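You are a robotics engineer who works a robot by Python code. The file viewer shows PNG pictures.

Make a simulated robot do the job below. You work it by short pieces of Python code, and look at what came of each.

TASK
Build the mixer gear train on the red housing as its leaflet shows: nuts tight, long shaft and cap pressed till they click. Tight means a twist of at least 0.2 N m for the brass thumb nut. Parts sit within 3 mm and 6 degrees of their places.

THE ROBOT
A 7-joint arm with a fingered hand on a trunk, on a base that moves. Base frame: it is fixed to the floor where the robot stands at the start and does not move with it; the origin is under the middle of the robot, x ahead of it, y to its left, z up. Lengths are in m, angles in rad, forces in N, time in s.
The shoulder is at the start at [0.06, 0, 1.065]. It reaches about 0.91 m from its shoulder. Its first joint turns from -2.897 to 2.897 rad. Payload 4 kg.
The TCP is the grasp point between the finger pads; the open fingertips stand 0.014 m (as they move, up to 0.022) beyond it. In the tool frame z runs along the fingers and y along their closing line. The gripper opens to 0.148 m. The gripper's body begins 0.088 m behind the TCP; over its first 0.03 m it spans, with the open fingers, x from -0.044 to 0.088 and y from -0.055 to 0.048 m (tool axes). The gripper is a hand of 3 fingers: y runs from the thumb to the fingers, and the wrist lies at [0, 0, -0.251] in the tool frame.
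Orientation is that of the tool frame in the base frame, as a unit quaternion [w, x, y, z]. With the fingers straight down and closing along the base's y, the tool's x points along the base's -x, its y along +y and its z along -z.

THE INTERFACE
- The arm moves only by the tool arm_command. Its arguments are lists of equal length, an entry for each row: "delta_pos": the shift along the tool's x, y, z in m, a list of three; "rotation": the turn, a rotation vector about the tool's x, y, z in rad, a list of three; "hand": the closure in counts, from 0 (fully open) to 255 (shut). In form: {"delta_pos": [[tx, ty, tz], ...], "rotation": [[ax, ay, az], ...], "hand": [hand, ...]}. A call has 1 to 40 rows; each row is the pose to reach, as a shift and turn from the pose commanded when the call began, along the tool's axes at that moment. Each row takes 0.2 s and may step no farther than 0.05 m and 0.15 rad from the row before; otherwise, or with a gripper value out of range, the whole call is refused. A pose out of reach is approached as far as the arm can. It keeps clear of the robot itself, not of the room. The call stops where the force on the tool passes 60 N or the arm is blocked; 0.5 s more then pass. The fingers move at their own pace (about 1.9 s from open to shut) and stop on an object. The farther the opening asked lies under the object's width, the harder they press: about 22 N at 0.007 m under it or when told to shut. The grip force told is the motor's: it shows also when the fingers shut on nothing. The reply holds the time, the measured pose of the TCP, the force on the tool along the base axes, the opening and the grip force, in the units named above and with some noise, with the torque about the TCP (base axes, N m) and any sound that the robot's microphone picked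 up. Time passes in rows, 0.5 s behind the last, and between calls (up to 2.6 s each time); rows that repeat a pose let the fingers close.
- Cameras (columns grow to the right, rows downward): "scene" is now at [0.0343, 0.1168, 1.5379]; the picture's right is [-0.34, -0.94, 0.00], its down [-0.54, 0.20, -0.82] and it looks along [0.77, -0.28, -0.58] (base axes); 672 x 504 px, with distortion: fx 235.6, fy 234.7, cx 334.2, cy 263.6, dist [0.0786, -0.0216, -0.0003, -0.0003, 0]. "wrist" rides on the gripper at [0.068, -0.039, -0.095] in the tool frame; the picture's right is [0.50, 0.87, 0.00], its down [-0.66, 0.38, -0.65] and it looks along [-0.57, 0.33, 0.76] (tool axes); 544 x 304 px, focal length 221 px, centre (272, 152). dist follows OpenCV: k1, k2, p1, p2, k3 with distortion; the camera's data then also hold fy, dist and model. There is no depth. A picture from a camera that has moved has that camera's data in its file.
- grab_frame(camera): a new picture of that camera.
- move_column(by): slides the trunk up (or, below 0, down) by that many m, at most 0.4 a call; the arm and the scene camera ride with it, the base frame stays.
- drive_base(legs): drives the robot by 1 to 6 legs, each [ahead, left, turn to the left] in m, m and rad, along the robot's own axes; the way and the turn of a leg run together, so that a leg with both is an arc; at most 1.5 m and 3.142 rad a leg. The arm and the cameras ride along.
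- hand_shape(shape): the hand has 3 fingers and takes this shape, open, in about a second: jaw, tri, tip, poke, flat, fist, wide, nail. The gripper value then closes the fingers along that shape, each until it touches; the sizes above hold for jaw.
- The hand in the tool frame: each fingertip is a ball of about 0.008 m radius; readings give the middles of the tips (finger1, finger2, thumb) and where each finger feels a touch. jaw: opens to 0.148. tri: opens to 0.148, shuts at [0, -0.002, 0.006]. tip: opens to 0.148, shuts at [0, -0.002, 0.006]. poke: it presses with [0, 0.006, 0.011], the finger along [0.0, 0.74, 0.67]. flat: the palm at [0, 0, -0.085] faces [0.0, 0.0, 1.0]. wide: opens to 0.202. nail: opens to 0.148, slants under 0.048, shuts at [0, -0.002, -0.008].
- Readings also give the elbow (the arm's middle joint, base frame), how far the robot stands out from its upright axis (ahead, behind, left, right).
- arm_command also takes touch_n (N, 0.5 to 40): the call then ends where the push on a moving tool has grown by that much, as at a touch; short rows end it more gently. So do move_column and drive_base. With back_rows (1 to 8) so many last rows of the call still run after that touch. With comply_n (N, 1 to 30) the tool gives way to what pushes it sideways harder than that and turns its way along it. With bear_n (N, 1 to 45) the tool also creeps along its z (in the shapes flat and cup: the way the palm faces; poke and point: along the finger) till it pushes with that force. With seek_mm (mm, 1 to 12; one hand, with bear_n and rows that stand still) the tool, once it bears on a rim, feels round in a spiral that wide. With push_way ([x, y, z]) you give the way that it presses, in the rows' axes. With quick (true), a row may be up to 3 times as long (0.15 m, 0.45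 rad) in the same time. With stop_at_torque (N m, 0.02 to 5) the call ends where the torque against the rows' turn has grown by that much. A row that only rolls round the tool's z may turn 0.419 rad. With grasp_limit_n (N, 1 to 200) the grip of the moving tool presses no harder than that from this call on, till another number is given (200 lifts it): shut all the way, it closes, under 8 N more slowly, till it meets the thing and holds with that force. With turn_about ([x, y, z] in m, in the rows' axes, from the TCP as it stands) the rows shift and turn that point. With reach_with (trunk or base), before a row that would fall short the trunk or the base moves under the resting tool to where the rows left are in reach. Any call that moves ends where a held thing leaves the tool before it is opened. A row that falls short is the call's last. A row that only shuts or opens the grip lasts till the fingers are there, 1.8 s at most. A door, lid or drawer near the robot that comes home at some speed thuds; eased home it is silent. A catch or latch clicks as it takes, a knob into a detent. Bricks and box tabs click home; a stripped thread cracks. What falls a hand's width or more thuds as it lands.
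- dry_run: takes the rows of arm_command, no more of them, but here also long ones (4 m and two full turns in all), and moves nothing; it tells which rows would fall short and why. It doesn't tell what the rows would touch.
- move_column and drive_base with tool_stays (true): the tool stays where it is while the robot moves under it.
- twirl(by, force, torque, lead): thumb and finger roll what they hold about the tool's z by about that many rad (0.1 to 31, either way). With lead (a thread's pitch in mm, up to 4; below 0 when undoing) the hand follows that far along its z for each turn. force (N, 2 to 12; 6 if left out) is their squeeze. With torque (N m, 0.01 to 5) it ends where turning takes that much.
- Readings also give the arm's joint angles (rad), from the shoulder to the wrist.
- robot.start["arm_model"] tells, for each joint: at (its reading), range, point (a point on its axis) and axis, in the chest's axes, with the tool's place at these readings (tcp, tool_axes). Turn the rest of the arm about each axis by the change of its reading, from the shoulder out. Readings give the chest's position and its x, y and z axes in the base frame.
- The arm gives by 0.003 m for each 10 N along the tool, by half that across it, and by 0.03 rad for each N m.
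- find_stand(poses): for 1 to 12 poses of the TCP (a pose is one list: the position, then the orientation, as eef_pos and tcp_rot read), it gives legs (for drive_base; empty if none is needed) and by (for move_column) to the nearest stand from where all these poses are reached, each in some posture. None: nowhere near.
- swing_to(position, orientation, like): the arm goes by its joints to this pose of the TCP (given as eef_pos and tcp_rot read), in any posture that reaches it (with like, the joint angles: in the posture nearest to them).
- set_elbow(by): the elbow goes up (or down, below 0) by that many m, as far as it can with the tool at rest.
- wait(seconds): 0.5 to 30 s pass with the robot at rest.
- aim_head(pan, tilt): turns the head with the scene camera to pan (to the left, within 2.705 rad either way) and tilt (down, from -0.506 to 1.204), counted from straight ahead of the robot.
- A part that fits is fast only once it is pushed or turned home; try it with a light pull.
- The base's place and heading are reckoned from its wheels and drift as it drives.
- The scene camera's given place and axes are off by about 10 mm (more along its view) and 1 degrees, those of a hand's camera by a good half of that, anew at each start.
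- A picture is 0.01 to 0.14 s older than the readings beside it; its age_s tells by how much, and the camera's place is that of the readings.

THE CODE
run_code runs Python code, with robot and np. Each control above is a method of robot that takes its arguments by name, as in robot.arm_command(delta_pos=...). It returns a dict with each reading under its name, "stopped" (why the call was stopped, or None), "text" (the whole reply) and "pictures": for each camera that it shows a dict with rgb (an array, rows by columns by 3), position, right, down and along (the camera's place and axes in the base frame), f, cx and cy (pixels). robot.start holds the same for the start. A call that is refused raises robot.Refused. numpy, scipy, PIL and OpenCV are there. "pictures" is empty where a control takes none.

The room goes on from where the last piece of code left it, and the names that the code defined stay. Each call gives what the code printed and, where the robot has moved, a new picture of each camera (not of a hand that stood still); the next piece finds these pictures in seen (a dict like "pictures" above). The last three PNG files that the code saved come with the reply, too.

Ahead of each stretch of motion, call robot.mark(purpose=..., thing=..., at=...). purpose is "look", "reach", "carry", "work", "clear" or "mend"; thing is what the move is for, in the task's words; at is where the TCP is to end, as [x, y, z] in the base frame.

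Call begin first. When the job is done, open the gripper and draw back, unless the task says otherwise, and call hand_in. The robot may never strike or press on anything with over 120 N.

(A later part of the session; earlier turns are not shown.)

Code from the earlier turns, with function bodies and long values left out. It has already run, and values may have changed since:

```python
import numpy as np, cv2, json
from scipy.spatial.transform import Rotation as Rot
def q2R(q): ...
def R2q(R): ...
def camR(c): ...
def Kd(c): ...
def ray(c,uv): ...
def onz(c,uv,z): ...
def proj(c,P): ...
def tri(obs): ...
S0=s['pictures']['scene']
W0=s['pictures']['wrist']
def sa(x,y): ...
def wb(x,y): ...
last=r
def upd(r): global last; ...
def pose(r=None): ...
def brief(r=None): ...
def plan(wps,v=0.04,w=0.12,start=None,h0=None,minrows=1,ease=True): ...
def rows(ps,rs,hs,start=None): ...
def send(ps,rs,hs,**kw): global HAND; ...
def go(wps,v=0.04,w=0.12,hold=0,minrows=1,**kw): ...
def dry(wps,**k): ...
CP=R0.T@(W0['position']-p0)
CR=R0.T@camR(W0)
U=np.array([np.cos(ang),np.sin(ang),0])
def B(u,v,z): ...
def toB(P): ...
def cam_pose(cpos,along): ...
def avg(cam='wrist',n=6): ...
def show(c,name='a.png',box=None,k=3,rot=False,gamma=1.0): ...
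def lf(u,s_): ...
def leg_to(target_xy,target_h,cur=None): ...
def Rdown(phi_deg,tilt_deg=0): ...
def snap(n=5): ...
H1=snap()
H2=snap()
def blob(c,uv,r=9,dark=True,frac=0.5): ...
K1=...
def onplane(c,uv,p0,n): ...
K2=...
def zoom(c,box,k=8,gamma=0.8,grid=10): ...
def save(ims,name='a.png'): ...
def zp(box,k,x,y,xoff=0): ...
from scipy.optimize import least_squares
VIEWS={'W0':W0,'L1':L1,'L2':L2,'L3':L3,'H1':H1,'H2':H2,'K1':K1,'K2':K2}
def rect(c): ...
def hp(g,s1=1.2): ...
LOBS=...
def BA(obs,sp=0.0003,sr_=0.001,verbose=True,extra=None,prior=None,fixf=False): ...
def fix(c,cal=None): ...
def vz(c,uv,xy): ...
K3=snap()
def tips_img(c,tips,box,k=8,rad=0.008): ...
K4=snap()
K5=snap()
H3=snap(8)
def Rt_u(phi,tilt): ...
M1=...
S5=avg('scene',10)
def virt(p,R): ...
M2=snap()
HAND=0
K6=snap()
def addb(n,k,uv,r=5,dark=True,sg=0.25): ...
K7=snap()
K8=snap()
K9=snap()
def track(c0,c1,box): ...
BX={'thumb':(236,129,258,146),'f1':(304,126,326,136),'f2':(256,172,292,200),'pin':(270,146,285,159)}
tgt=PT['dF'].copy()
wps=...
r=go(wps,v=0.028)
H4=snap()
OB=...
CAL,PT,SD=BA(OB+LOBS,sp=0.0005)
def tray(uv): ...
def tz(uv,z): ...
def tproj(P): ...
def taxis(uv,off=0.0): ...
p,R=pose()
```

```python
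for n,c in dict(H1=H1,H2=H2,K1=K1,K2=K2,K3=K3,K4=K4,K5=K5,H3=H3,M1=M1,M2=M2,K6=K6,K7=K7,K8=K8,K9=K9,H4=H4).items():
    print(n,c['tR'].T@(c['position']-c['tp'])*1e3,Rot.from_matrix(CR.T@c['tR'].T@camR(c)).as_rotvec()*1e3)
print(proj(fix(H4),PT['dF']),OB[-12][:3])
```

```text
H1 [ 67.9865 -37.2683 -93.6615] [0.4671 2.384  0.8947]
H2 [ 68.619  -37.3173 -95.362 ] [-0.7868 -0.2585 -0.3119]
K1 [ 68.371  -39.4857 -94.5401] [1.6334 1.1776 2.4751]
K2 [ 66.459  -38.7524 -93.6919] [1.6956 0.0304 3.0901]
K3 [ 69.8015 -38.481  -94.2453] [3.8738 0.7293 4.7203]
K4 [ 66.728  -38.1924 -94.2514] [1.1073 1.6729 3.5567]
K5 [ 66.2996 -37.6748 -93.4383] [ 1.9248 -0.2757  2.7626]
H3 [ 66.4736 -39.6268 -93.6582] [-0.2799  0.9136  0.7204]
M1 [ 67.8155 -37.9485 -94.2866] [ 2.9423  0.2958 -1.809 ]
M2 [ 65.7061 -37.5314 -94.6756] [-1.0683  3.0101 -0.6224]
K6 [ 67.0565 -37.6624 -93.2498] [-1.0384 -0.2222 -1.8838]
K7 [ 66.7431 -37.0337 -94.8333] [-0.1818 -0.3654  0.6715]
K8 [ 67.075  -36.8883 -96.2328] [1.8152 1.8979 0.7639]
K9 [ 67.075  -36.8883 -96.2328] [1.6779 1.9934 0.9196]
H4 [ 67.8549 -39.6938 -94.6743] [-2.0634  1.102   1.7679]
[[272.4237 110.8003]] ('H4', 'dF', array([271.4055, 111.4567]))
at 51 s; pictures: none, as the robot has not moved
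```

```python
ALL=dict(H1=H1,H2=H2,K1=K1,K2=K2,K3=K3,K4=K4,K5=K5,H3=H3,M1=M1,M2=M2,K6=K6,K7=K7,K8=K8,H4=H4)
dr=np.mean([Rot.from_matrix(CR.T@c['tR'].T@camR(c)).as_rotvec() for c in ALL.values()],0)
CR=CR@Rot.from_rotvec(dr).as_matrix(); CP=np.array([0.0675,-0.0385,-0.0946])
def fuse(c):
    if c.get('fused'): return c
    Rc=camR(c);Rt=c['tR']@CR;R=Rot.from_matrix(np.array([Rc,Rt])).mean().as_matrix()
    Rtool=R@CR.T
    p1=c['position']-Rc@CR.T@CP;p=(p1+c['tp'])/2
    c['raw']=(c['position'].copy(),Rc,c['tp'].copy(),c['tR'].copy())
    c['tp'],c['tR']=p,Rtool;c['position']=p+Rtool@CP;c['right'],c['down'],c['along']=R.T;c['fused']=True
    return c
for c in ALL.values(): fuse(c)
def snap(n=5):
    c=avg('wrist',n); c['tp'],c['tR']=pose(); c['w']=last['gripper_width']; c['tips']=last['fingertips']; return fuse(c)
VIEWS['K7']=K7
OB+=[('K7','sh2top',zp((200,80),8,976,292),0.8),('K7','pin',np.array([238.3,215.3]),0.8)]
print(blob(K7,(238.3,215.3),4))
OB[-1]=('K7','pin',blob(K7,(238.3,215.3),4)[0],0.3)
CAL,PT,SD=BA(OB+LOBS,sp=0.0005,sr_=0.001)
for k in ('dF','dB','sL','sM','sR','cF','cB','dow1top','dow2base'): print(k,toB(PT[k]),SD[k]*1e3)
print('axis px',tproj([[0,0,z] for z in (-0.005,0,0.02,0.04)]))
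print('top',taxis((277,152.2)),'bottom',taxis((274.6,120.2),0.0028))
print('K7 top by pose',K7['tR'].T@(PT['dow1top']-K7['tp']))
q=H4['tR'].T@(PT['dF']-H4['tp']);print(q,tz((271.4,111.46),q[2]))
```

```text
(array([237.8917, 216.3318]), array([8.8747, 9.7683]))
dpos mm [-2.7539 -1.2053 -1.5511] +- [0.7148 1.229  1.076 ]
drot mrad [-2.9031  4.6958 -8.3409] +- [1.3098 1.4644 1.2208]
df,dc [-0.0993 -0.642  -0.4157] [0.4068 0.2418 0.2475] epochs [ 0.0004 -0.0028 -0.0033]
rms px 0.12051828705854734
H1 30 0.1 [ 0.4152 -0.1936 -0.0711 -0.2294 -0.0286  0.2521]
H2 40 0.17 [-0.3333  0.1028  0.1822 -0.2316 -0.1924  0.3302]
H3 8 0.2 [ 0.3417 -0.395   0.2734 -0.196  -0.9239 -0.193 ]
H4 6 0.09 [-0.0923  0.1817 -0.2887  0.1411  0.1728  0.0453]
K1 16 0.3 [-0.0409  0.3377  0.1981 -0.1416 -0.0086  0.5232]
K2 8 0.21 [ 0.0759  0.1407 -0.3047  0.2928  0.3094 -0.3339]
K3 6 0.09 [ 0.4964  0.2943  0.7164  0.0687 -0.6677  0.0612]
K4 3 0.19 [-0.1399 -0.0672 -0.3234  0.0695  0.3702  0.1497]
K5 2 0.15 [-0.2858 -0.4186 -0.0542 -0.2466  0.0916 -0.022 ]
K6 5 0.4 [ 0.1659 -0.2215 -0.1473  0.0134  0.3062 -0.1185]
K7 2 0.48 [-0.193  -0.336   0.419  -0.2848 -0.5923 -0.0288]
L1 65 0.04 [ 0.4627 -0.0314  0.3367  0.4786 -0.342  -0.6574]
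L2 57 0.04 [-0.1773  0.217  -0.907   0.2701  0.8825  0.3505]
L3 61 0.06 [-0.4691  0.1315  0.5644 -0.2149  0.0683 -0.4578]
M1 8 0.16 [-0.21   -0.1348 -0.2742 -0.1206  0.5974 -0.2689]
M2 8 0.15 [ 0.3042  0.6211 -0.1027  0.5544 -0.1763  0.8111]
W0 106 0.06 [-0.2528 -0.1856 -0.2375 -0.3465  0.6359  0.0041]
cam in tool [ 0.0678 -0.0418 -0.095 ]
dF [0.2539 0.0618 0.8843] [0.6199 0.8264 1.5884]
dB [0.2535 0.1217 0.8842] [0.6044 0.7173 1.5207]
sL [0.3046 0.092  0.884 ] [0.6993 0.8071 1.5673]
sM [0.3438 0.0923 0.8839] [0.9435 0.8553 1.7127]
sR [0.3819 0.0926 0.8837] [1.1252 0.9129 1.7476]
cF [0.2424 0.0402 0.8839] [0.6282 1.0022 1.8295]
cB [0.2419 0.1433 0.8832] [0.6537 0.7266 1.6624]
dow1top [0.2042 0.4348 0.8351] [0.6549 0.7165 1.8006]
dow2base [0.2394 0.4339 0.8164] [0.7481 0.7276 1.8283]
axis px [[274.5771 153.6611]
 [274.4933 147.7569]
 [274.2037 127.3459]
 [273.9708 110.9338]]
top [ 0.0007  0.0012 -0.0038] bottom [ 0.0025 -0.0012  0.0239]
K7 top by pose [ 0.001  -0.0016 -0.0023]
[-0.0011 -0.0013  0.0405] [-0.0015 -0.0012  0.0405]
at 51 s; pictures: none, as the robot has not moved
```

```python
def rel(steps,hand=None,rots=None,**kw):
    """rows given in the tool frame, from the commanded pose"""
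    global HAND
    n=len(steps);hand=HAND if hand is None else hand
    hs=[int(hand)]*n if np.isscalar(hand) else [int(h) for h in hand]
    r=upd(robot.arm_command(delta_pos=[list(map(float,s_)) for s_ in steps],rotation=[[0.,0,0]]*n if rots is None else [list(map(float,a)) for a in rots],hand=hs,**kw)); HAND=hs[-1]
    brief(r); return r
bot=np.array([0.0001,0.0002,0.0239]);hole=np.array([-0.0015,-0.0012,0.0405])
dn=H4['tR'].T@np.array([0,0,-1.])
ax=np.array([-0.0004,-0.0007,0.0277]);ax/=np.linalg.norm(ax)
rv=np.cross(ax,dn); Rr=Rot.from_rotvec(rv).as_matrix()
d0=hole-Rr@bot
print(rv,d0)
robot.mark(purpose='carry',thing='second brass dowel',at=(H4['tp']+H4['tR']@(d0+0.008*dn)).tolist())
hs_=[-0.010,-0.005,-0.0025,-0.001,0,0.001,0.002,0.003,0.0045,0.006,0.0075]
r=rel([d0+h*dn for h in hs_],255,[rv]*len(hs_),touch_n=2.5)
H5=snap(); save(zoom(H5,(200,60,350,190),8,0.7),'b.png'); print(H5['tp']-H4['tp'])
```

```text
[-0.025   0.0111 -0.0001] [-0.0019 -0.002   0.0166]
t 52.3 pos [0.5853, -0.3626, 0.9109] F [1.0, -0.4, 0.3] T [0.0, -0.04, 0.03] w 0.0033 gf 4.8 stop stopped in row 6: the force on the tool changed by as much as was asked; the commanded pose now lies on the row's line, as far along as the tool got
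   | touch: [[0.0031, 0.0034, 0.0057], [-0.0037, 0.0027, 0.0052], [-0.0003, -0.0018, 0.0063]]
   | joints allow a turn about the tool's z of: [4.712, -2.793]
   | stopped in row 6: the force on the tool changed by as much as was asked; the commanded pose now lies on the row's line, as far along as the tool got
[-0.0028 -0.0029 -0.0143]
at 52 s; pictures: scene, wrist, b.png
```

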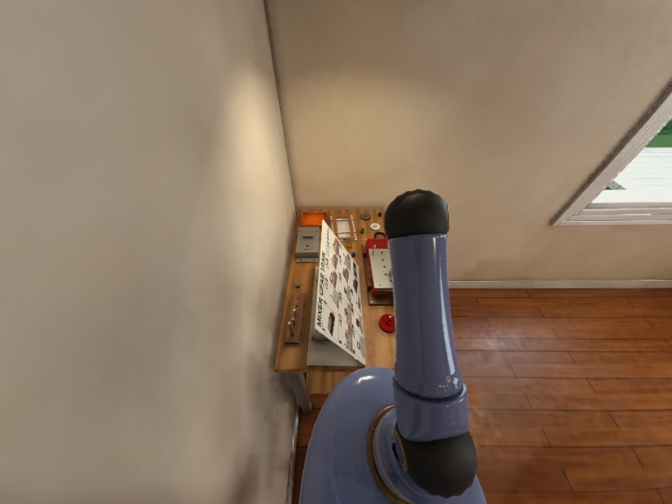

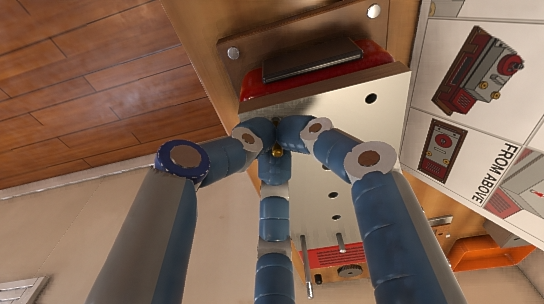

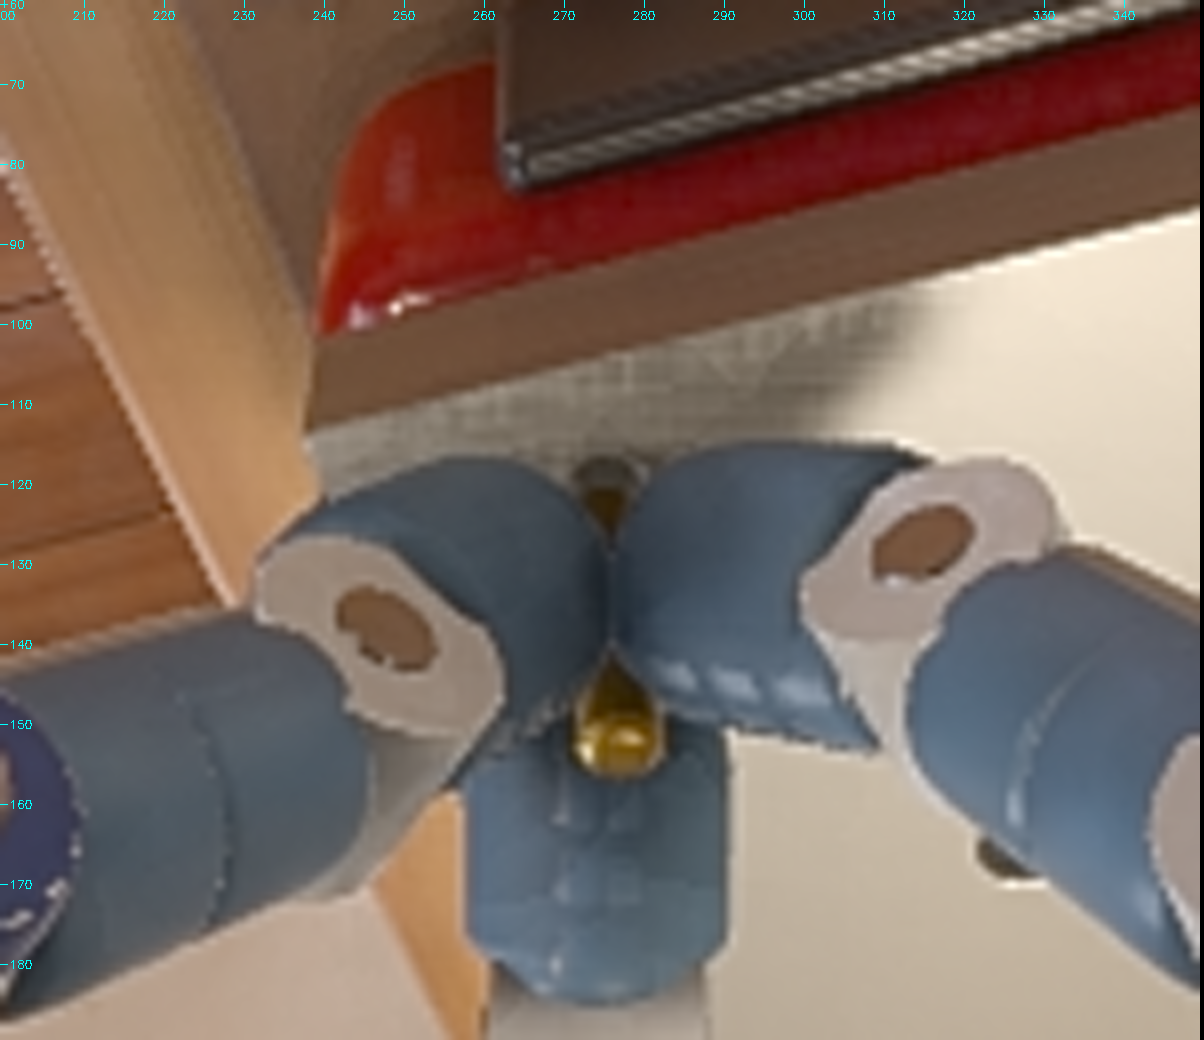

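```python
def pnp(c,obs,sp=0.0007,sr_=0.001,pts=None):
    """refine the tool pose of a picture from known points"""
    pts=pts or PT
    P=np.array([pts[k] for k,_,_ in obs]);uv=np.array([o[1] for o in obs]);sg=np.array([o[2] for o in obs])
    def pr(x): return c['tp']+x[:3],Rot.from_rotvec(x[3:]).as_matrix()@c['tR']
    def f(x):
        p,R=pr(x);return np.r_[((tproj((P-p)@R)-uv)/sg[:,None]).ravel(),x[:3]/sp,x[3:]/sr_]
    x=least_squares(f,np.zeros(6),x_scale=1e-3).x
    print('pnp corr',x*1e3,'res',(f(x)[:-6].reshape(-1,2)*sg[:,None]).round(2).tolist())
    return pr(x)
def holes(c,keys,r=9):
    out=[]
    for k in keys:
        uv=proj(fix(c),PT[k])[0];out.append((k,blob(c,uv,r)[0],0.2))
    return out
ob=holes(H5,['dB','sM','sR'])+[('cF',zp((200,60),8,303,434),0.6)]
p5,R5=pnp(H5,ob)
p4,R4=pnp(H4,holes(H4,['dF','dB','sM','sR']))
print('moved',R4.T@(p5-p4),Rot.from_matrix(R4.T@R5).as_rotvec())
q=R5.T@(PT['dF']-p5);print('hole',q,tproj(q),tproj(q+0.0032*np.array([0.866,-0.5,0])))
```

```text
pnp corr [ 1.1962  0.2805 -0.0046  0.0619  0.0274  0.235 ] res [[-0.04, 0.04], [0.04, 0.05], [0.06, -0.1], [0.23, 0.08]]
pnp corr [-0.0786  0.1895 -0.3498  0.0467  0.0658 -0.0244] res [[0.02, -0.03], [0.0, 0.02], [-0.06, 0.01], [0.04, -0.03]]
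moved [-0.0022 -0.0023  0.014 ] [-0.0296  0.003   0.0015]
hole [0.0008 0.0003 0.0262] [[275.127  121.1859]] [[275.2292 116.9589]]
at 52 s; pictures: none, as the robot has not moved
```

```python
ER=np.array([0.866,-0.5,0]);EX=np.array([0.5,0.866,0])
dn=R5.T@np.array([0,0,-1.])
d0=0.0018*ER+0.0003*EX
hs_=[-0.001,-0.0005,0.0005,0.0015,0.0025,0.004,0.0055,0.007,0.008]
r=rel([d0+h*dn for h in hs_],255,touch_n=3)
H6=snap(); save(zoom(H6,(200,60,350,190),8,0.7),'b.png')
p6,R6=pnp(H6,holes(H6,['dB','sM','sR']));q=R6.T@(PT['dF']-p6);print('moved',R5.T@(p6-p5),'hole',q)
```

```text
t 54.4 pos [0.5847, -0.3609, 0.9033] F [-0.5, -0.2, -0.5] T [0.03, -0.01, -0.04] w 0.0033 gf 5.3 stop None
   | touch: [[0.0019, 0.0035, 0.005], [-0.0027, 0.0029, 0.0051], [-0.0006, -0.0025, 0.0056]]
   | joints allow a turn about the tool's z of: [4.712, -2.793]
pnp corr [ 0.5583  0.075  -0.5629  0.1465  0.2763  0.1483] res [[-0.01, 0.06], [-0.04, 0.02], [0.09, -0.14]]
moved [ 0.0011 -0.0007  0.0084] hole [-0.0004  0.001   0.0178]
at 54 s; pictures: scene, wrist, b.png
```

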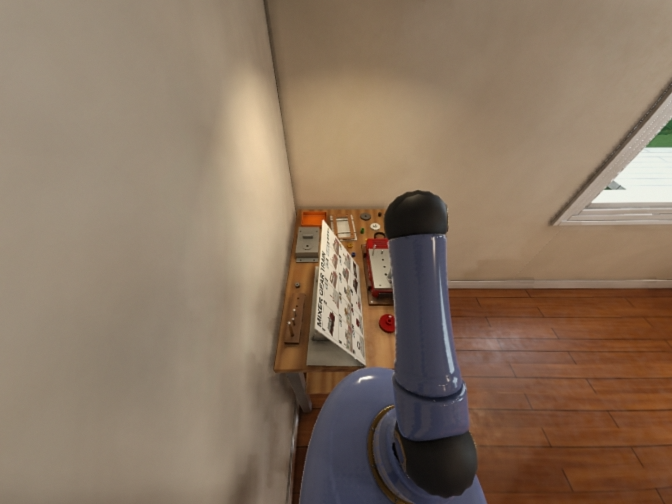

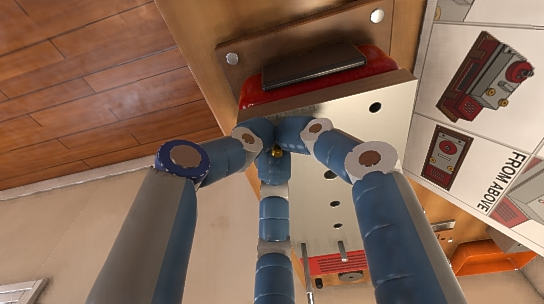

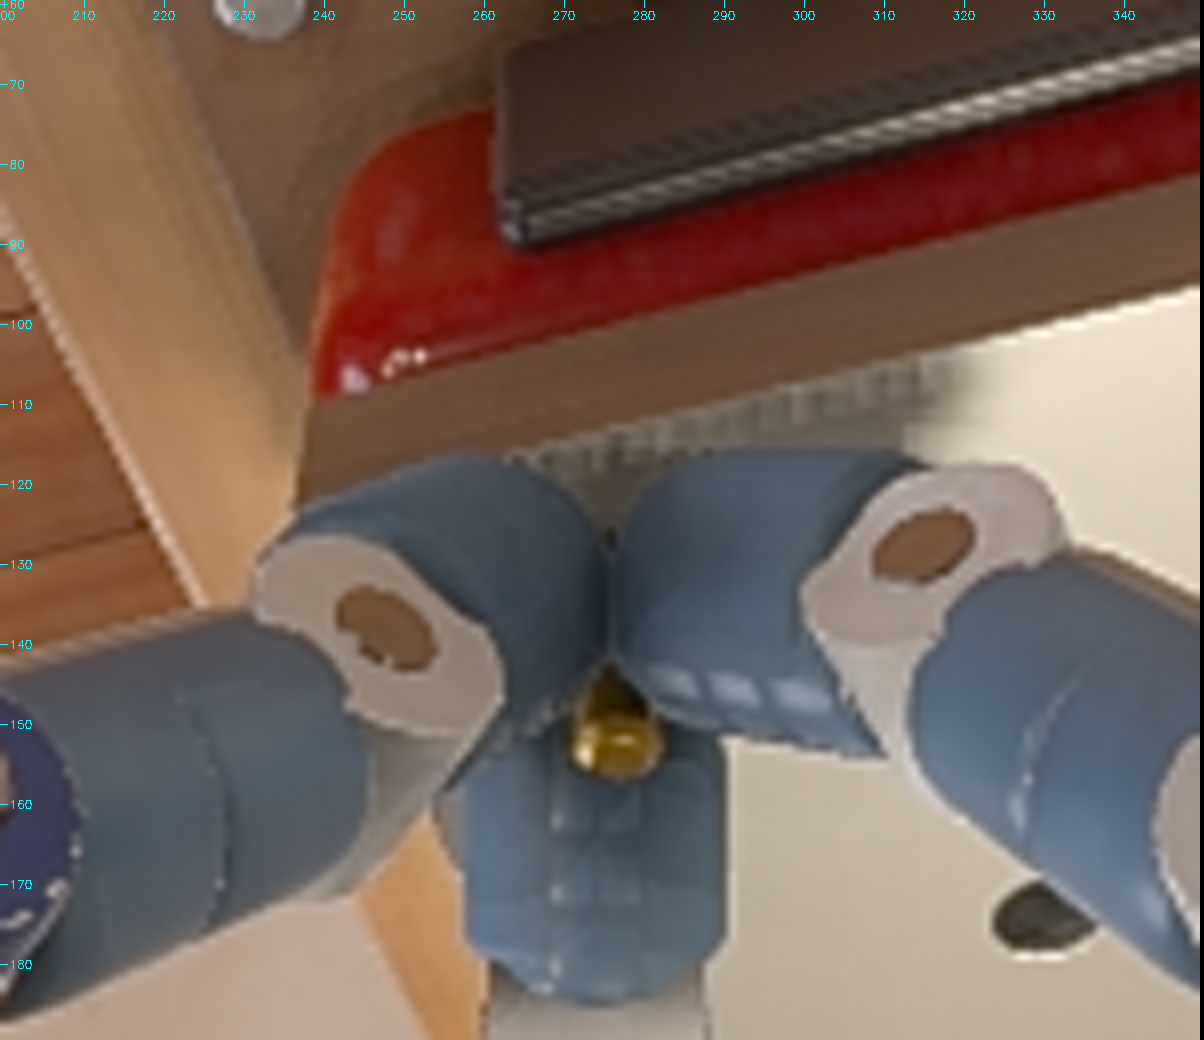

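```python
robot.mark(purpose='work',thing='second brass dowel',at=(p6+[0,0,-0.005]).tolist())
r=rel([h*dn for h in (0.001,0.002,0.003,0.004,0.005,0.006)],255,touch_n=3)
H7=snap(); save(zoom(H7,(200,60,350,190),8,0.7),'b.png')
p7,R7=pnp(H7,holes(H7,['dB','sM','sR']));q=R7.T@(PT['dF']-p7);print('moved',R6.T@(p7-p6),'hole',q,r['fingertips'])
```

```text
t 56.1 pos [0.5848, -0.3609, 0.9006] F [-0.3, -0.3, 2.3] T [-0.02, 0.03, -0.01] w 0.004 gf 4.7 stop stopped in row 6: the force on the tool changed by as much as was asked; the commanded pose now lies on the row's line, as far along as the tool got
   | touch: [[0.0016, 0.0027, 0.005], [-0.0035, 0.0035, 0.0046], [-0.0006, -0.0035, 0.0083]]
   | joints allow a turn about the tool's z of: [4.712, -2.793]
   | stopped in row 6: the force on the tool changed by as much as was asked; the commanded pose now lies on the row's line, as far along as the tool got
pnp corr [ 0.1894 -0.118  -0.7775  0.1047  0.296   0.0877] res [[-0.02, 0.04], [0.02, 0.02], [0.02, -0.13]]
moved [-0.0001 -0.0003  0.0025] hole [-0.0002  0.0013  0.0153] [[0.0076, 0.0044, 0.0054], [-0.009, 0.0047, 0.0048], [0.0004, -0.0066, 0.0052]]
at 56 s; pictures: scene, wrist, b.png
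```

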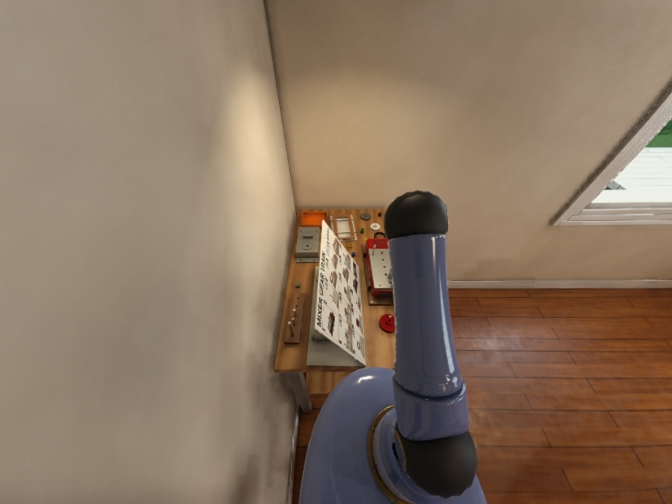

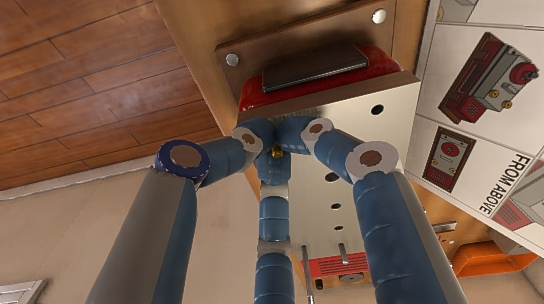

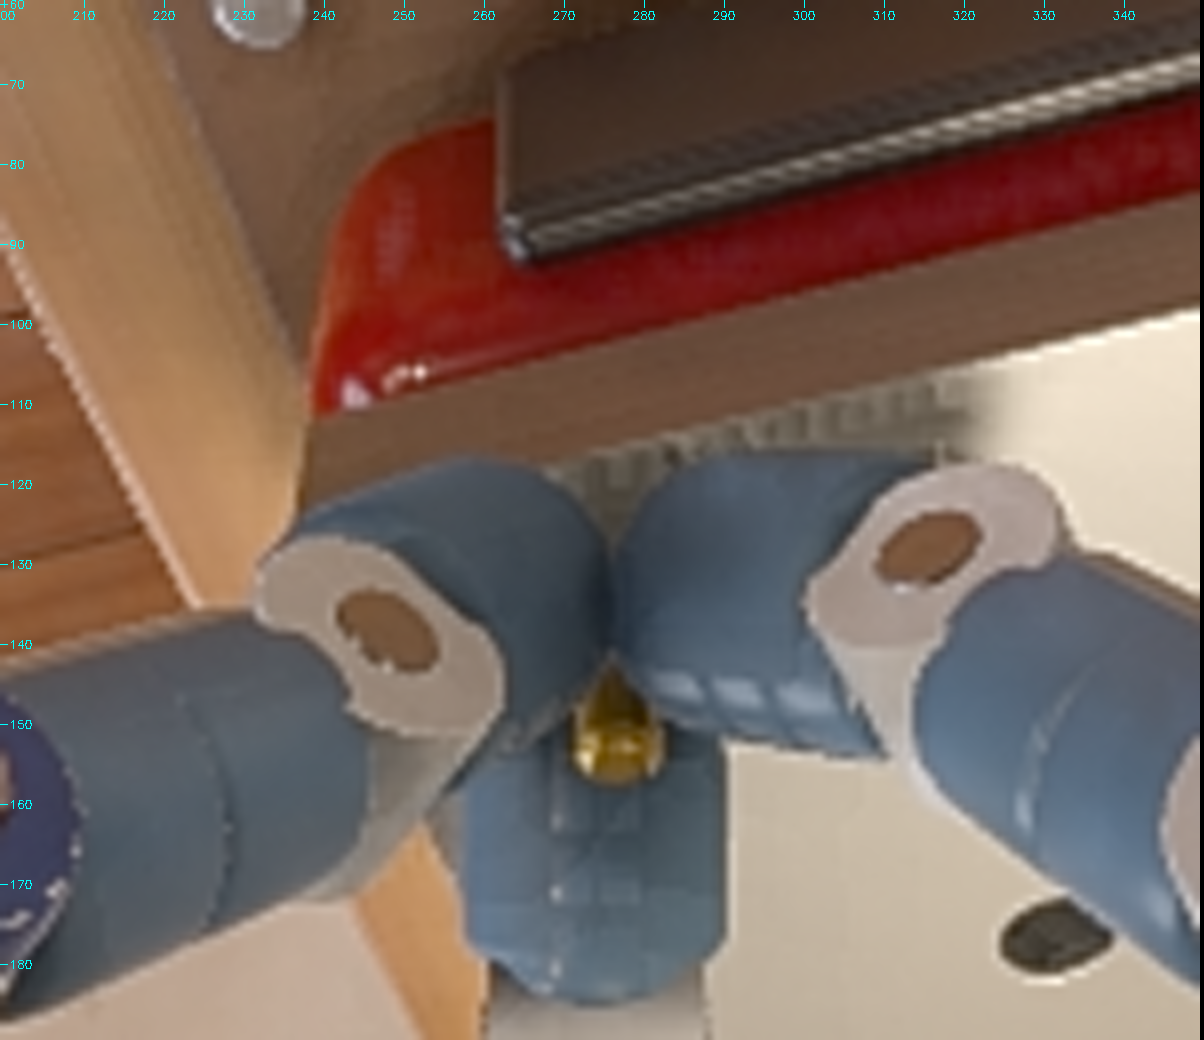

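```python
robot.mark(purpose='clear',thing='second brass dowel',at=(p7+[0,0,0.05]).tolist())
r=rel([-0.001*dn,-0.001*dn,-0.008*dn,-0.025*dn,-0.045*dn,-0.05*dn],[235,215,200,180,160,150])
H8=snap(); show(H8,'a.png',k=3); save(zoom(H8,(220,60,330,150),10,0.8),'b.png')
```

```text
t 58.8 pos [0.5855, -0.3603, 0.95] F [-0.2, -1.0, 0.5] T [-0.03, 0.0, -0.03] w 0.0614 gf 0.0 stop None
   | joints allow a turn about the tool's z of: [4.712, -2.793]
at 59 s; pictures: scene, wrist, a.png, b.png
```

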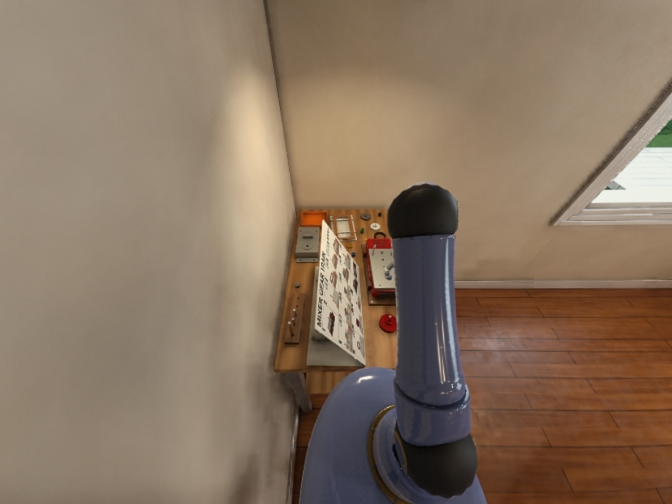

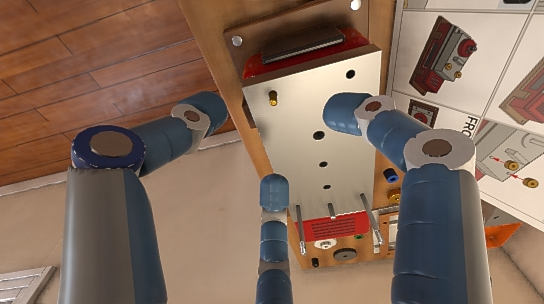

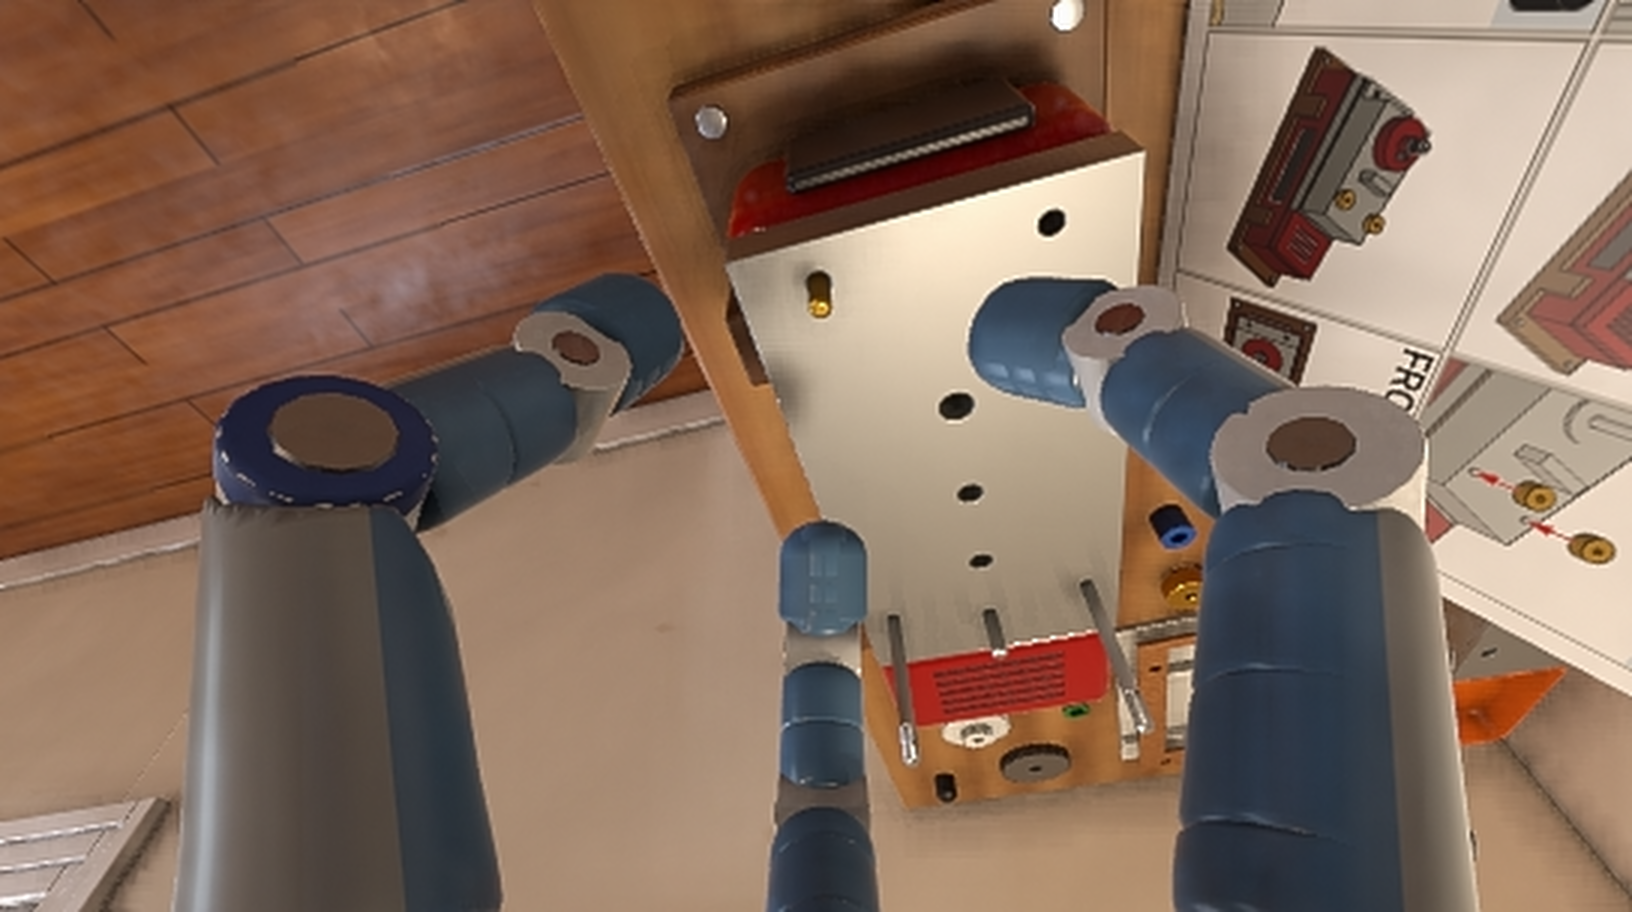

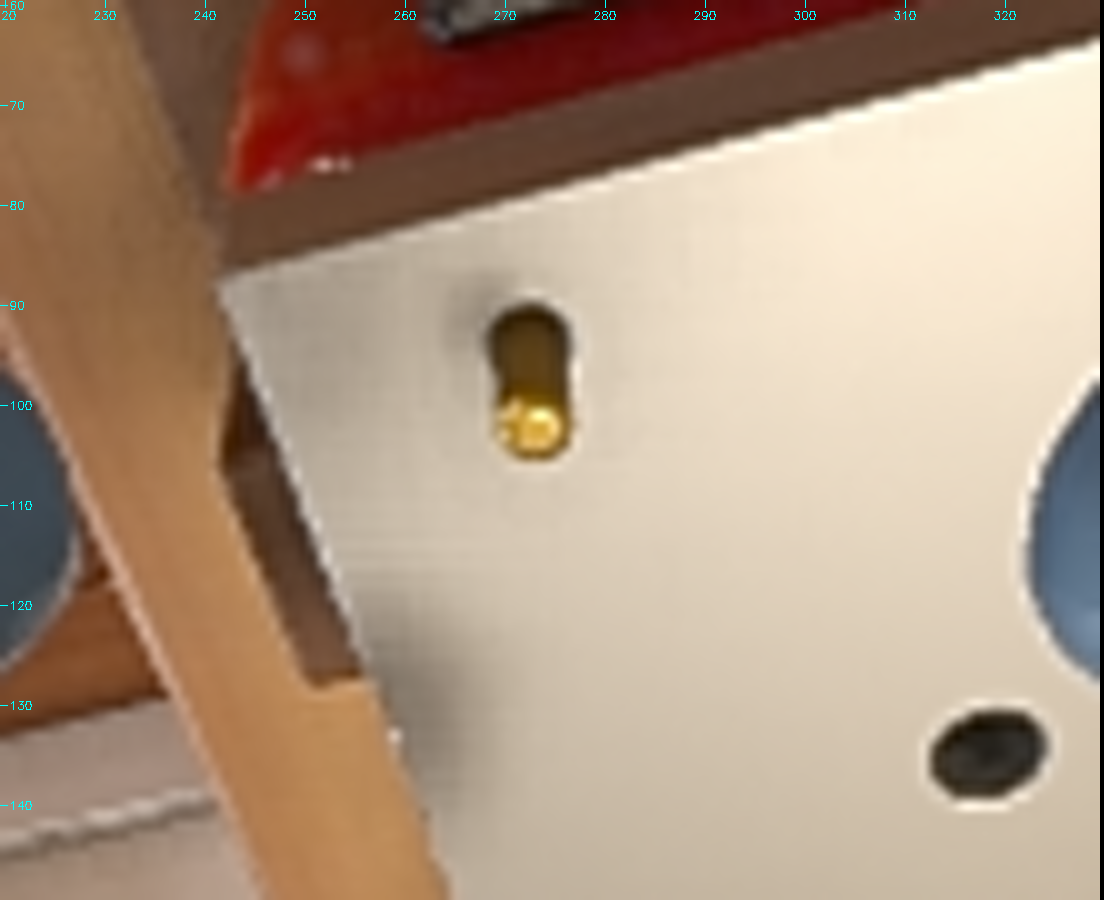

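```python
VIEWS.update(H5=H5,H6=H6,H7=H7,H8=H8)
for n in ('H5','H6','H7'):
    for k,uv,sg in holes(VIEWS[n],['dB','sM','sR']): OB.append((n,k,uv,0.25))
for k,uv,sg in holes(H8,['dB','sL','sM','sR']): OB.append(('H8',k,uv,0.25))
OB+=[('H8','cF',zp((220,60),10,216,283),0.5),('H8','cB',np.array(wb(1145,149)),0.6),('H8','blue',np.array(wb(1177,537)),0.5),('H8','white',np.array(wb(978,737)),0.5)]
for k,d_ in {'studF_top':{'H1':(636,733),'H2':(676,536),'H4':(912,850),'H8':(909,758)},'studB_top':{'H1':(892,733),'H2':(873,537),'H8':(1144,727)},'mot_top':{'H1':(772,633),'H2':(780,480),'H4':(1012,724),'H8':(998,650)},
 'gray':{'K1':(538,662),'H8':(1036,768),'H4':(1049,816),'H3':(245,530)}}.items():
    for n,p in d_.items(): OB.append((n,k,np.array(wb(*p)),0.6))
def ex(x,P):
    # in H7 the fingertips stood on the plate; in H6 the dowel sat in the hole, on the grip's centre
    o=CP+CR@x[:3];R=CR@Rot.from_rotvec(x[3:6]).as_matrix()
    oc=CP+CR@CAL[:3];Rc=CR@Rot.from_rotvec(CAL[3:6]).as_matrix()
    X=Rc.T@(np.array([-0.0002,0.0013,0.0153])-oc); q=o+R@X
    return np.array([(q[2]-0.0137)/0.0006,(q[0]+0.0002)/0.0008,(q[1]-0.0005)/0.0008])
CAL_new,PT,SD=BA(OB+LOBS,sp=0.0005,sr_=0.001,extra=ex); CAL=CAL_new
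for k in PT:
    if not k.startswith('lf'): print(k,toB(PT[k]),SD[k]*1e3)
p8,R8=pnp(H8,holes(H8,['dB','sL','sM','sR']))
def cam_at(p,R): return virt(p,R)
print('dowel top',vz(cam_at(p8,R8),zp((220,60),10,533,427),PT['dF']))
for uu in (0.0,0.03,0.05):
    print(uu,toB(onplane(S0,zp((250,330),5,500,452),B(uu,0,0),U)),toB(onplane(S5,(318,393),B(uu,0,0),U)))
print('shelf corner',toB(tri([(S0,zp((250,330),5,278,428)),(W0,zp((220,0),5,425,555))])[0]))
print('back leg foot',toB(onz(S5,(301,411),0)),toB(onz(S5,(311,411),0)),toB(onz(S0,zp((250,330),5,250,605),0)),toB(onz(S0,zp((250,330),5,298,605),0)),toB(onz(W0,zp((220,0),5,395,360),0)),toB(onz(W0,zp((220,0),5,425,345),0)))
print('baseboard',toB(onz(S5,(297,430),0)),toB(onz(S5,(293,490),0)))
```

```text
dpos mm [-2.9983 -0.3154 -2.5726] +- [0.4886 0.5593 0.5018]
drot mrad [-2.8728  3.9537 -7.624 ] +- [1.2965 1.3215 1.0568]
df,dc [-0.0083 -0.7068 -0.3819] [0.375  0.2356 0.2378] epochs [ 0.0003 -0.0026 -0.0033]
rms px 0.12351603246958963
H1 33 0.11 [ 0.1913 -0.1806 -0.0237 -0.2615  0.098   0.0709]
H2 43 0.17 [-0.5413  0.0799  0.1801 -0.1972 -0.0244  0.1944]
H3 9 0.21 [ 0.3626 -0.4666  0.2024 -0.095  -0.8093 -0.1075]
H4 9 0.14 [-0.3349  0.2238 -0.2201  0.1027  0.1615 -0.0299]
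H5 3 0.06 [ 0.7142  0.287   0.235   0.1481 -0.3545  0.3743]
H6 3 0.06 [ 0.1474  0.1069 -0.2556  0.1592  0.1648  0.2254]
H7 3 0.04 [-0.1647 -0.0629 -0.4733  0.053   0.344   0.0942]
H8 12 0.2 [ 0.0669 -0.5416  0.2405 -0.6533 -0.493  -0.4815]
K1 17 0.29 [ 0.0343  0.3101  0.2192 -0.1737  0.0132  0.4697]
K2 8 0.2 [ 0.0881  0.1325 -0.3054  0.2876  0.3013 -0.3214]
K3 6 0.09 [ 0.4818  0.2775  0.7158  0.054  -0.6738  0.0641]
K4 3 0.19 [-0.1413 -0.0824 -0.3317  0.0639  0.3647  0.1506]
K5 2 0.15 [-0.2942 -0.437  -0.0575 -0.2558  0.0962 -0.0249]
K6 5 0.34 [ 0.201  -0.2383 -0.1566  0.0086  0.2911 -0.1168]
K7 2 0.47 [-0.1716 -0.3391  0.4342 -0.2846 -0.6054 -0.0236]
L1 65 0.04 [ 0.4051  0.0066  0.4251  0.5313 -0.3914 -0.5762]
L2 57 0.04 [-0.139   0.1652 -0.8403  0.2588  0.8162  0.3465]
L3 61 0.07 [-0.5234  0.2587  0.633  -0.1726  0.0575 -0.4426]
M1 8 0.15 [-0.4332  0.034  -0.2433  0.0706  0.8231 -0.2366]
M2 8 0.15 [ 0.353   0.6041 -0.1171  0.56   -0.1829  0.8172]
W0 106 0.06 [-0.2446 -0.1738 -0.2358 -0.3133  0.6751 -0.0307]
cam in tool [ 0.0677 -0.0421 -0.0963]
blue [0.4823 0.202  0.8154] [5.0291 0.8773 4.0525]
brass [0.4689 0.313  0.8182] [2.5297 2.1975 3.2163]
cB [0.2417 0.143  0.8845] [0.5771 0.4867 1.0213]
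cF [0.2422 0.0397 0.885 ] [0.5277 0.7556 1.2226]
cv1 [0.4498 0.3828 0.8064] [1.502  1.0277 1.7448]
cv2 [0.4497 0.4427 0.8061] [1.3936 0.7922 1.4352]
cvb [0.5009 0.4132 0.8474] [1.6037 0.9917 1.3394]
dB [0.2533 0.1214 0.8854] [0.5165 0.4603 0.7764]
dF [0.2536 0.0614 0.8856] [0.5243 0.5911 0.9374]
dow1top [0.2044 0.4345 0.8364] [0.5664 0.4836 1.1333]
dow2base [0.2396 0.4336 0.8177] [0.6806 0.4995 1.2132]
dow2top [0.2398 0.4334 0.8353] [1.112  0.513  1.9129]
gray [0.7658 0.1186 0.8098] [2.8529 2.0531 1.8672]
ltr [0.4151 0.333  1.0651] [1.0142 0.8777 0.8905]
mot_top [0.4144 0.092  0.9039] [2.1253 1.1423 1.6147]
nut2 [0.5387 0.2146 0.8153] [2.3199 1.1297 2.0094]
pin [0.3086 0.4436 0.8161] [0.7834 0.5466 0.9505]
sL [0.3044 0.0916 0.8854] [0.6172 0.551  0.8539]
sM [0.3435 0.0918 0.8854] [0.7744 0.5806 0.8503]
sR [0.3813 0.092  0.8854] [0.9111 0.6276 0.8786]
sh1top [0.1307 0.4363 0.8657] [0.5536 0.8181 3.3231]
sh2top [0.1644 0.4357 0.8617] [0.466  0.4938 0.9493]
studB_top [0.4072 0.1308 0.9442] [2.2453 0.8768 1.3913]
studF_top [0.4081 0.0525 0.9435] [1.6829 1.2825 1.1402]
white [0.6846 0.0765 0.8149] [2.2345 1.8136 1.739 ]
pnp corr [-0.0056 -0.6838  0.4625 -0.0905 -0.0833 -0.2338] res [[0.04, -0.01], [-0.03, -0.0], [-0.04, 0.06], [-0.02, 0.01]]
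dowel top (np.float64(0.8985518432501082), np.float64(0.00016578008926438904))
0.0 [-0.      0.2361  0.4324] [-0.      0.3664  0.4764]
0.03 [0.03   0.2347 0.3587] [0.03   0.3741 0.3468]
0.05 [0.05   0.2338 0.3095] [0.05   0.3792 0.2604]
shelf corner [0.0476 0.4412 0.3558]
back leg foot [0.0216 0.4877 0.    ] [0.0209 0.4306 0.    ] [0.0133 0.4827 0.    ] [0.0177 0.4328 0.    ] [0.0383 0.4205 0.    ] [0.0027 0.4249 0.    ]
baseboard [-0.0642  0.5011  0.    ] [-0.2901  0.4954  0.    ]
at 59 s; pictures: none, as the robot has not moved
```

```python
robot.mark(purpose='mend',thing='dropped brass dowel',at=last['eef_pos'])
r=upd(robot.aim_head(pan=2.7,tilt=0.9))
S6=avg('scene',3); show(S6,'a.png',k=2,gamma=0.8)
```

```text
at 62 s; pictures: scene, wrist, a.png
```

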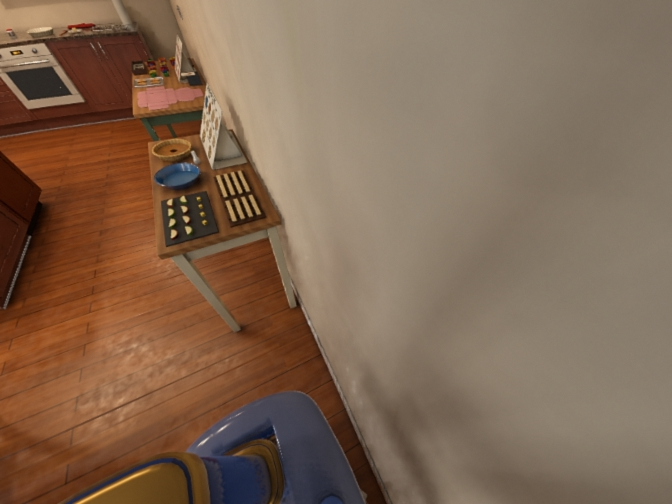

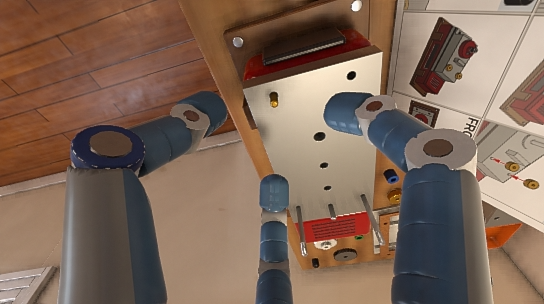

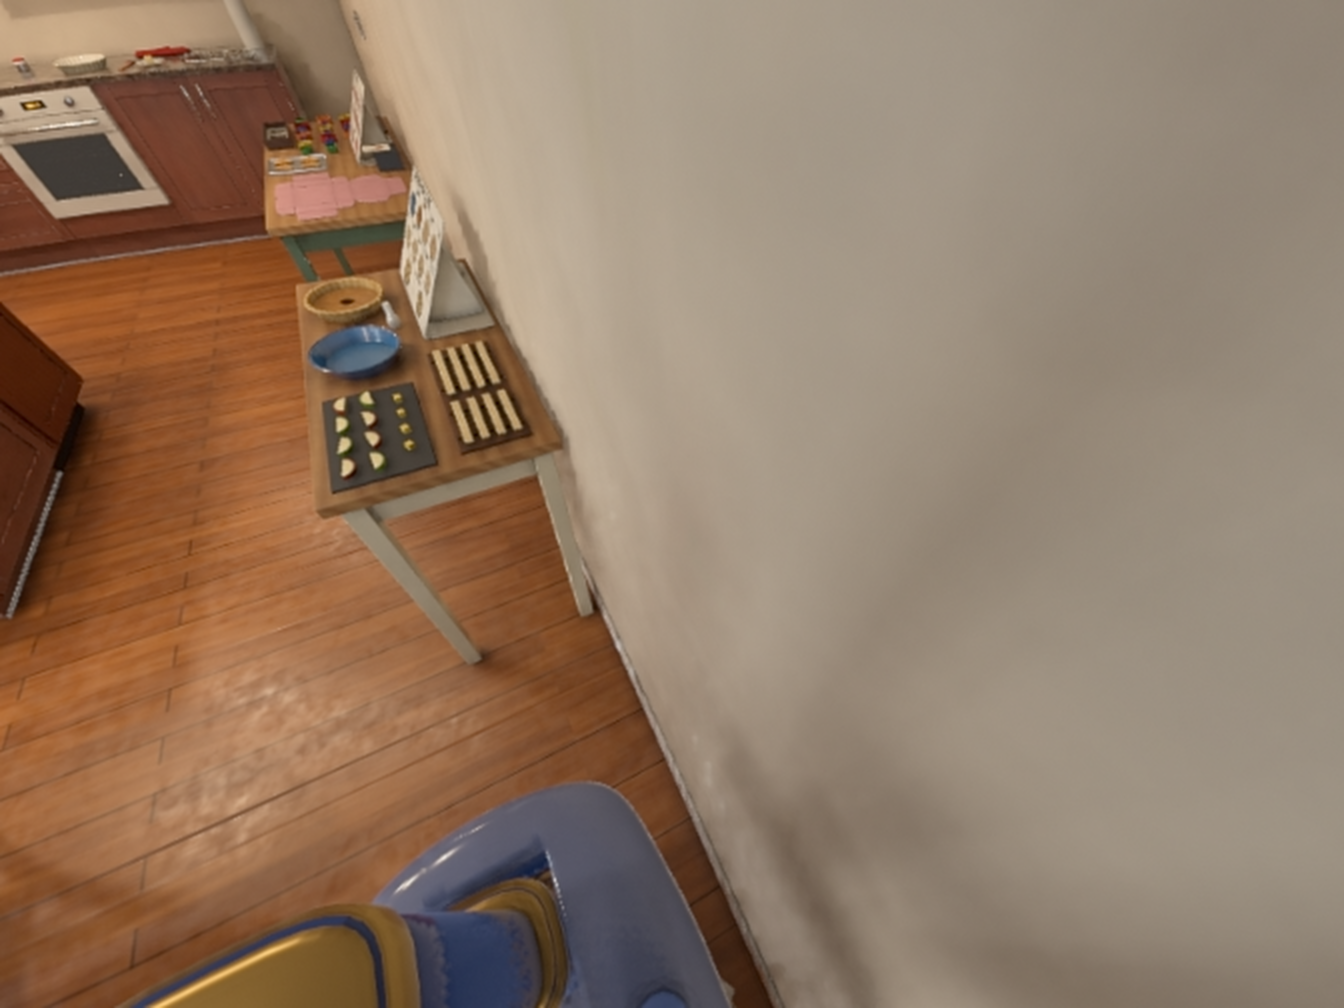

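```python
for p in [(237,331),(293,307),(305,320),(380,495),(5,307)]: print(p,toB(onz(S6,p,0)))
for p in [(160,257),(281,224)]: print(p,toB(onz(S6,p,0.78)))
def fs(poses):
    r=robot.find_stand(poses=[list(map(float,p))+R2q(R) for p,R in poses]); print(r['text']); return r
for tilt,z in ((0,0.15),(30,0.15),(45,0.12),(60,0.12)):
    print(tilt,z); fs([(B(-0.1,0.25,z),Rdown(20,tilt))])
for tilt in (0,30,45,60):
    print('grab',tilt); fs([(B(0.24,0.44,0.015),Rdown(30,tilt))])
```

```text
(237, 331) [-1.3123  0.0189  0.    ]
(293, 307) [-1.3175  0.4256  0.    ]
(305, 320) [-1.1809  0.4685  0.    ]
(380, 495) [-0.2105  0.4736  0.    ]
(5, 307) [-2.2133 -1.3829  0.    ]
(160, 257) [-1.363  -0.0487  0.78  ]
(281, 224) [-1.3483  0.4855  0.78  ]
0 0.15
legs: [[-0.15, -0.075, 0.0]]
by: -0.4
30 0.15
legs: [[-0.15, -0.15, 0.0]]
by: -0.4
45 0.12
legs: [[-0.225, -0.15, 0.0]]
by: -0.4
60 0.12
legs: [[0.0, -0.3, 0.0]]
by: -0.5
grab 0
legs: None
by: None
grab 30
legs: []
by: -0.5
grab 45
legs: []
by: -0.5
grab 60
legs: []
by: -0.5
at 62 s; pictures: scene, wrist
```

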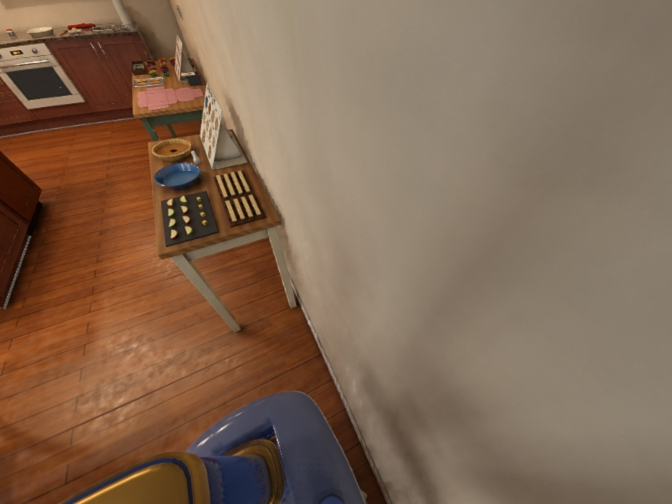

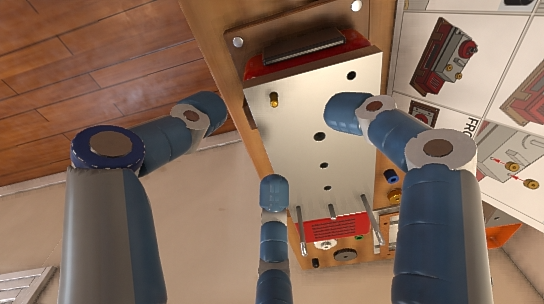

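```python
A_pose=list(last['robot x, y, heading'])
robot.mark(purpose='mend',thing='dropped brass dowel',at=B(-0.18,0.03,0.37).tolist())
r=upd(robot.aim_head(pan=0.15,tilt=0.7))
r=upd(robot.drive_base(legs=[[-0.43,-0.03,0.0]])); brief(); print(toB(pose()[0]),r['robot x, y, heading'],r['stands out'])
if not r['stopped']:
    r=upd(robot.move_column(by=-0.3)); brief()
    if not r['stopped']:
        r=upd(robot.move_column(by=-0.28)); print(r['text'])
S7=avg('scene',8); show(S7,'a.png',k=2,gamma=0.7)
M3=snap(); show(M3,'b.png',k=3,gamma=0.6)
```

```text
t 67.1 pos [0.1842, -0.2035, 0.9502] F [-0.6, 0.1, 0.1] T [0.04, -0.04, 0.01] w 0.0616 gf 0.1 stop None
[-0.1774  0.0317  0.9502] [-0.2649, 0.1094, -0.451] [0.614, 0.314, 0.336, 0.32]
t 71.2 pos [0.184, -0.2029, 0.6506] F [0.3, -0.6, 1.0] T [0.03, -0.05, 0.01] w 0.0616 gf 0.0 stop None
t: 75.2
eef_pos: [0.1843, -0.2019, 0.3705]
tcp_rot: [0.006, 0.578, 0.816, 0.014]
ft_force: [-0.2, -0.3, 0.6]
torque: [0.03, 0.02, 0.03]
gripper_width: 0.0616
gripper_force: 0.1
shape: tip
fingertips: [[0.0331, 0.0193, 0.0052], [-0.0326, 0.0194, 0.0056], [0.0, -0.0392, 0.006]]
joint angles: [-0.18, 0.682, -0.508, 1.709, 0.459, 0.859, -1.325]
elbow: [0.0126, -0.0002, 0.8049]
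trunk travel left (down, up): [-0.001, 0.589]
robot x, y, heading: [-0.2645, 0.1092, -0.451]
stands out: [0.614, 0.314, 0.336, 0.32]
chest position: [-0.2645, 0.1094, 0.5656]
chest axes: [[0.9003, -0.4352, -0.0001], [0.4352, 0.9003, -0.0001], [0.0001, 0.0, 1.0]]
head pan, tilt: [0.148, 0.698]
at 75 s; pictures: scene, wrist, a.png, b.png
```

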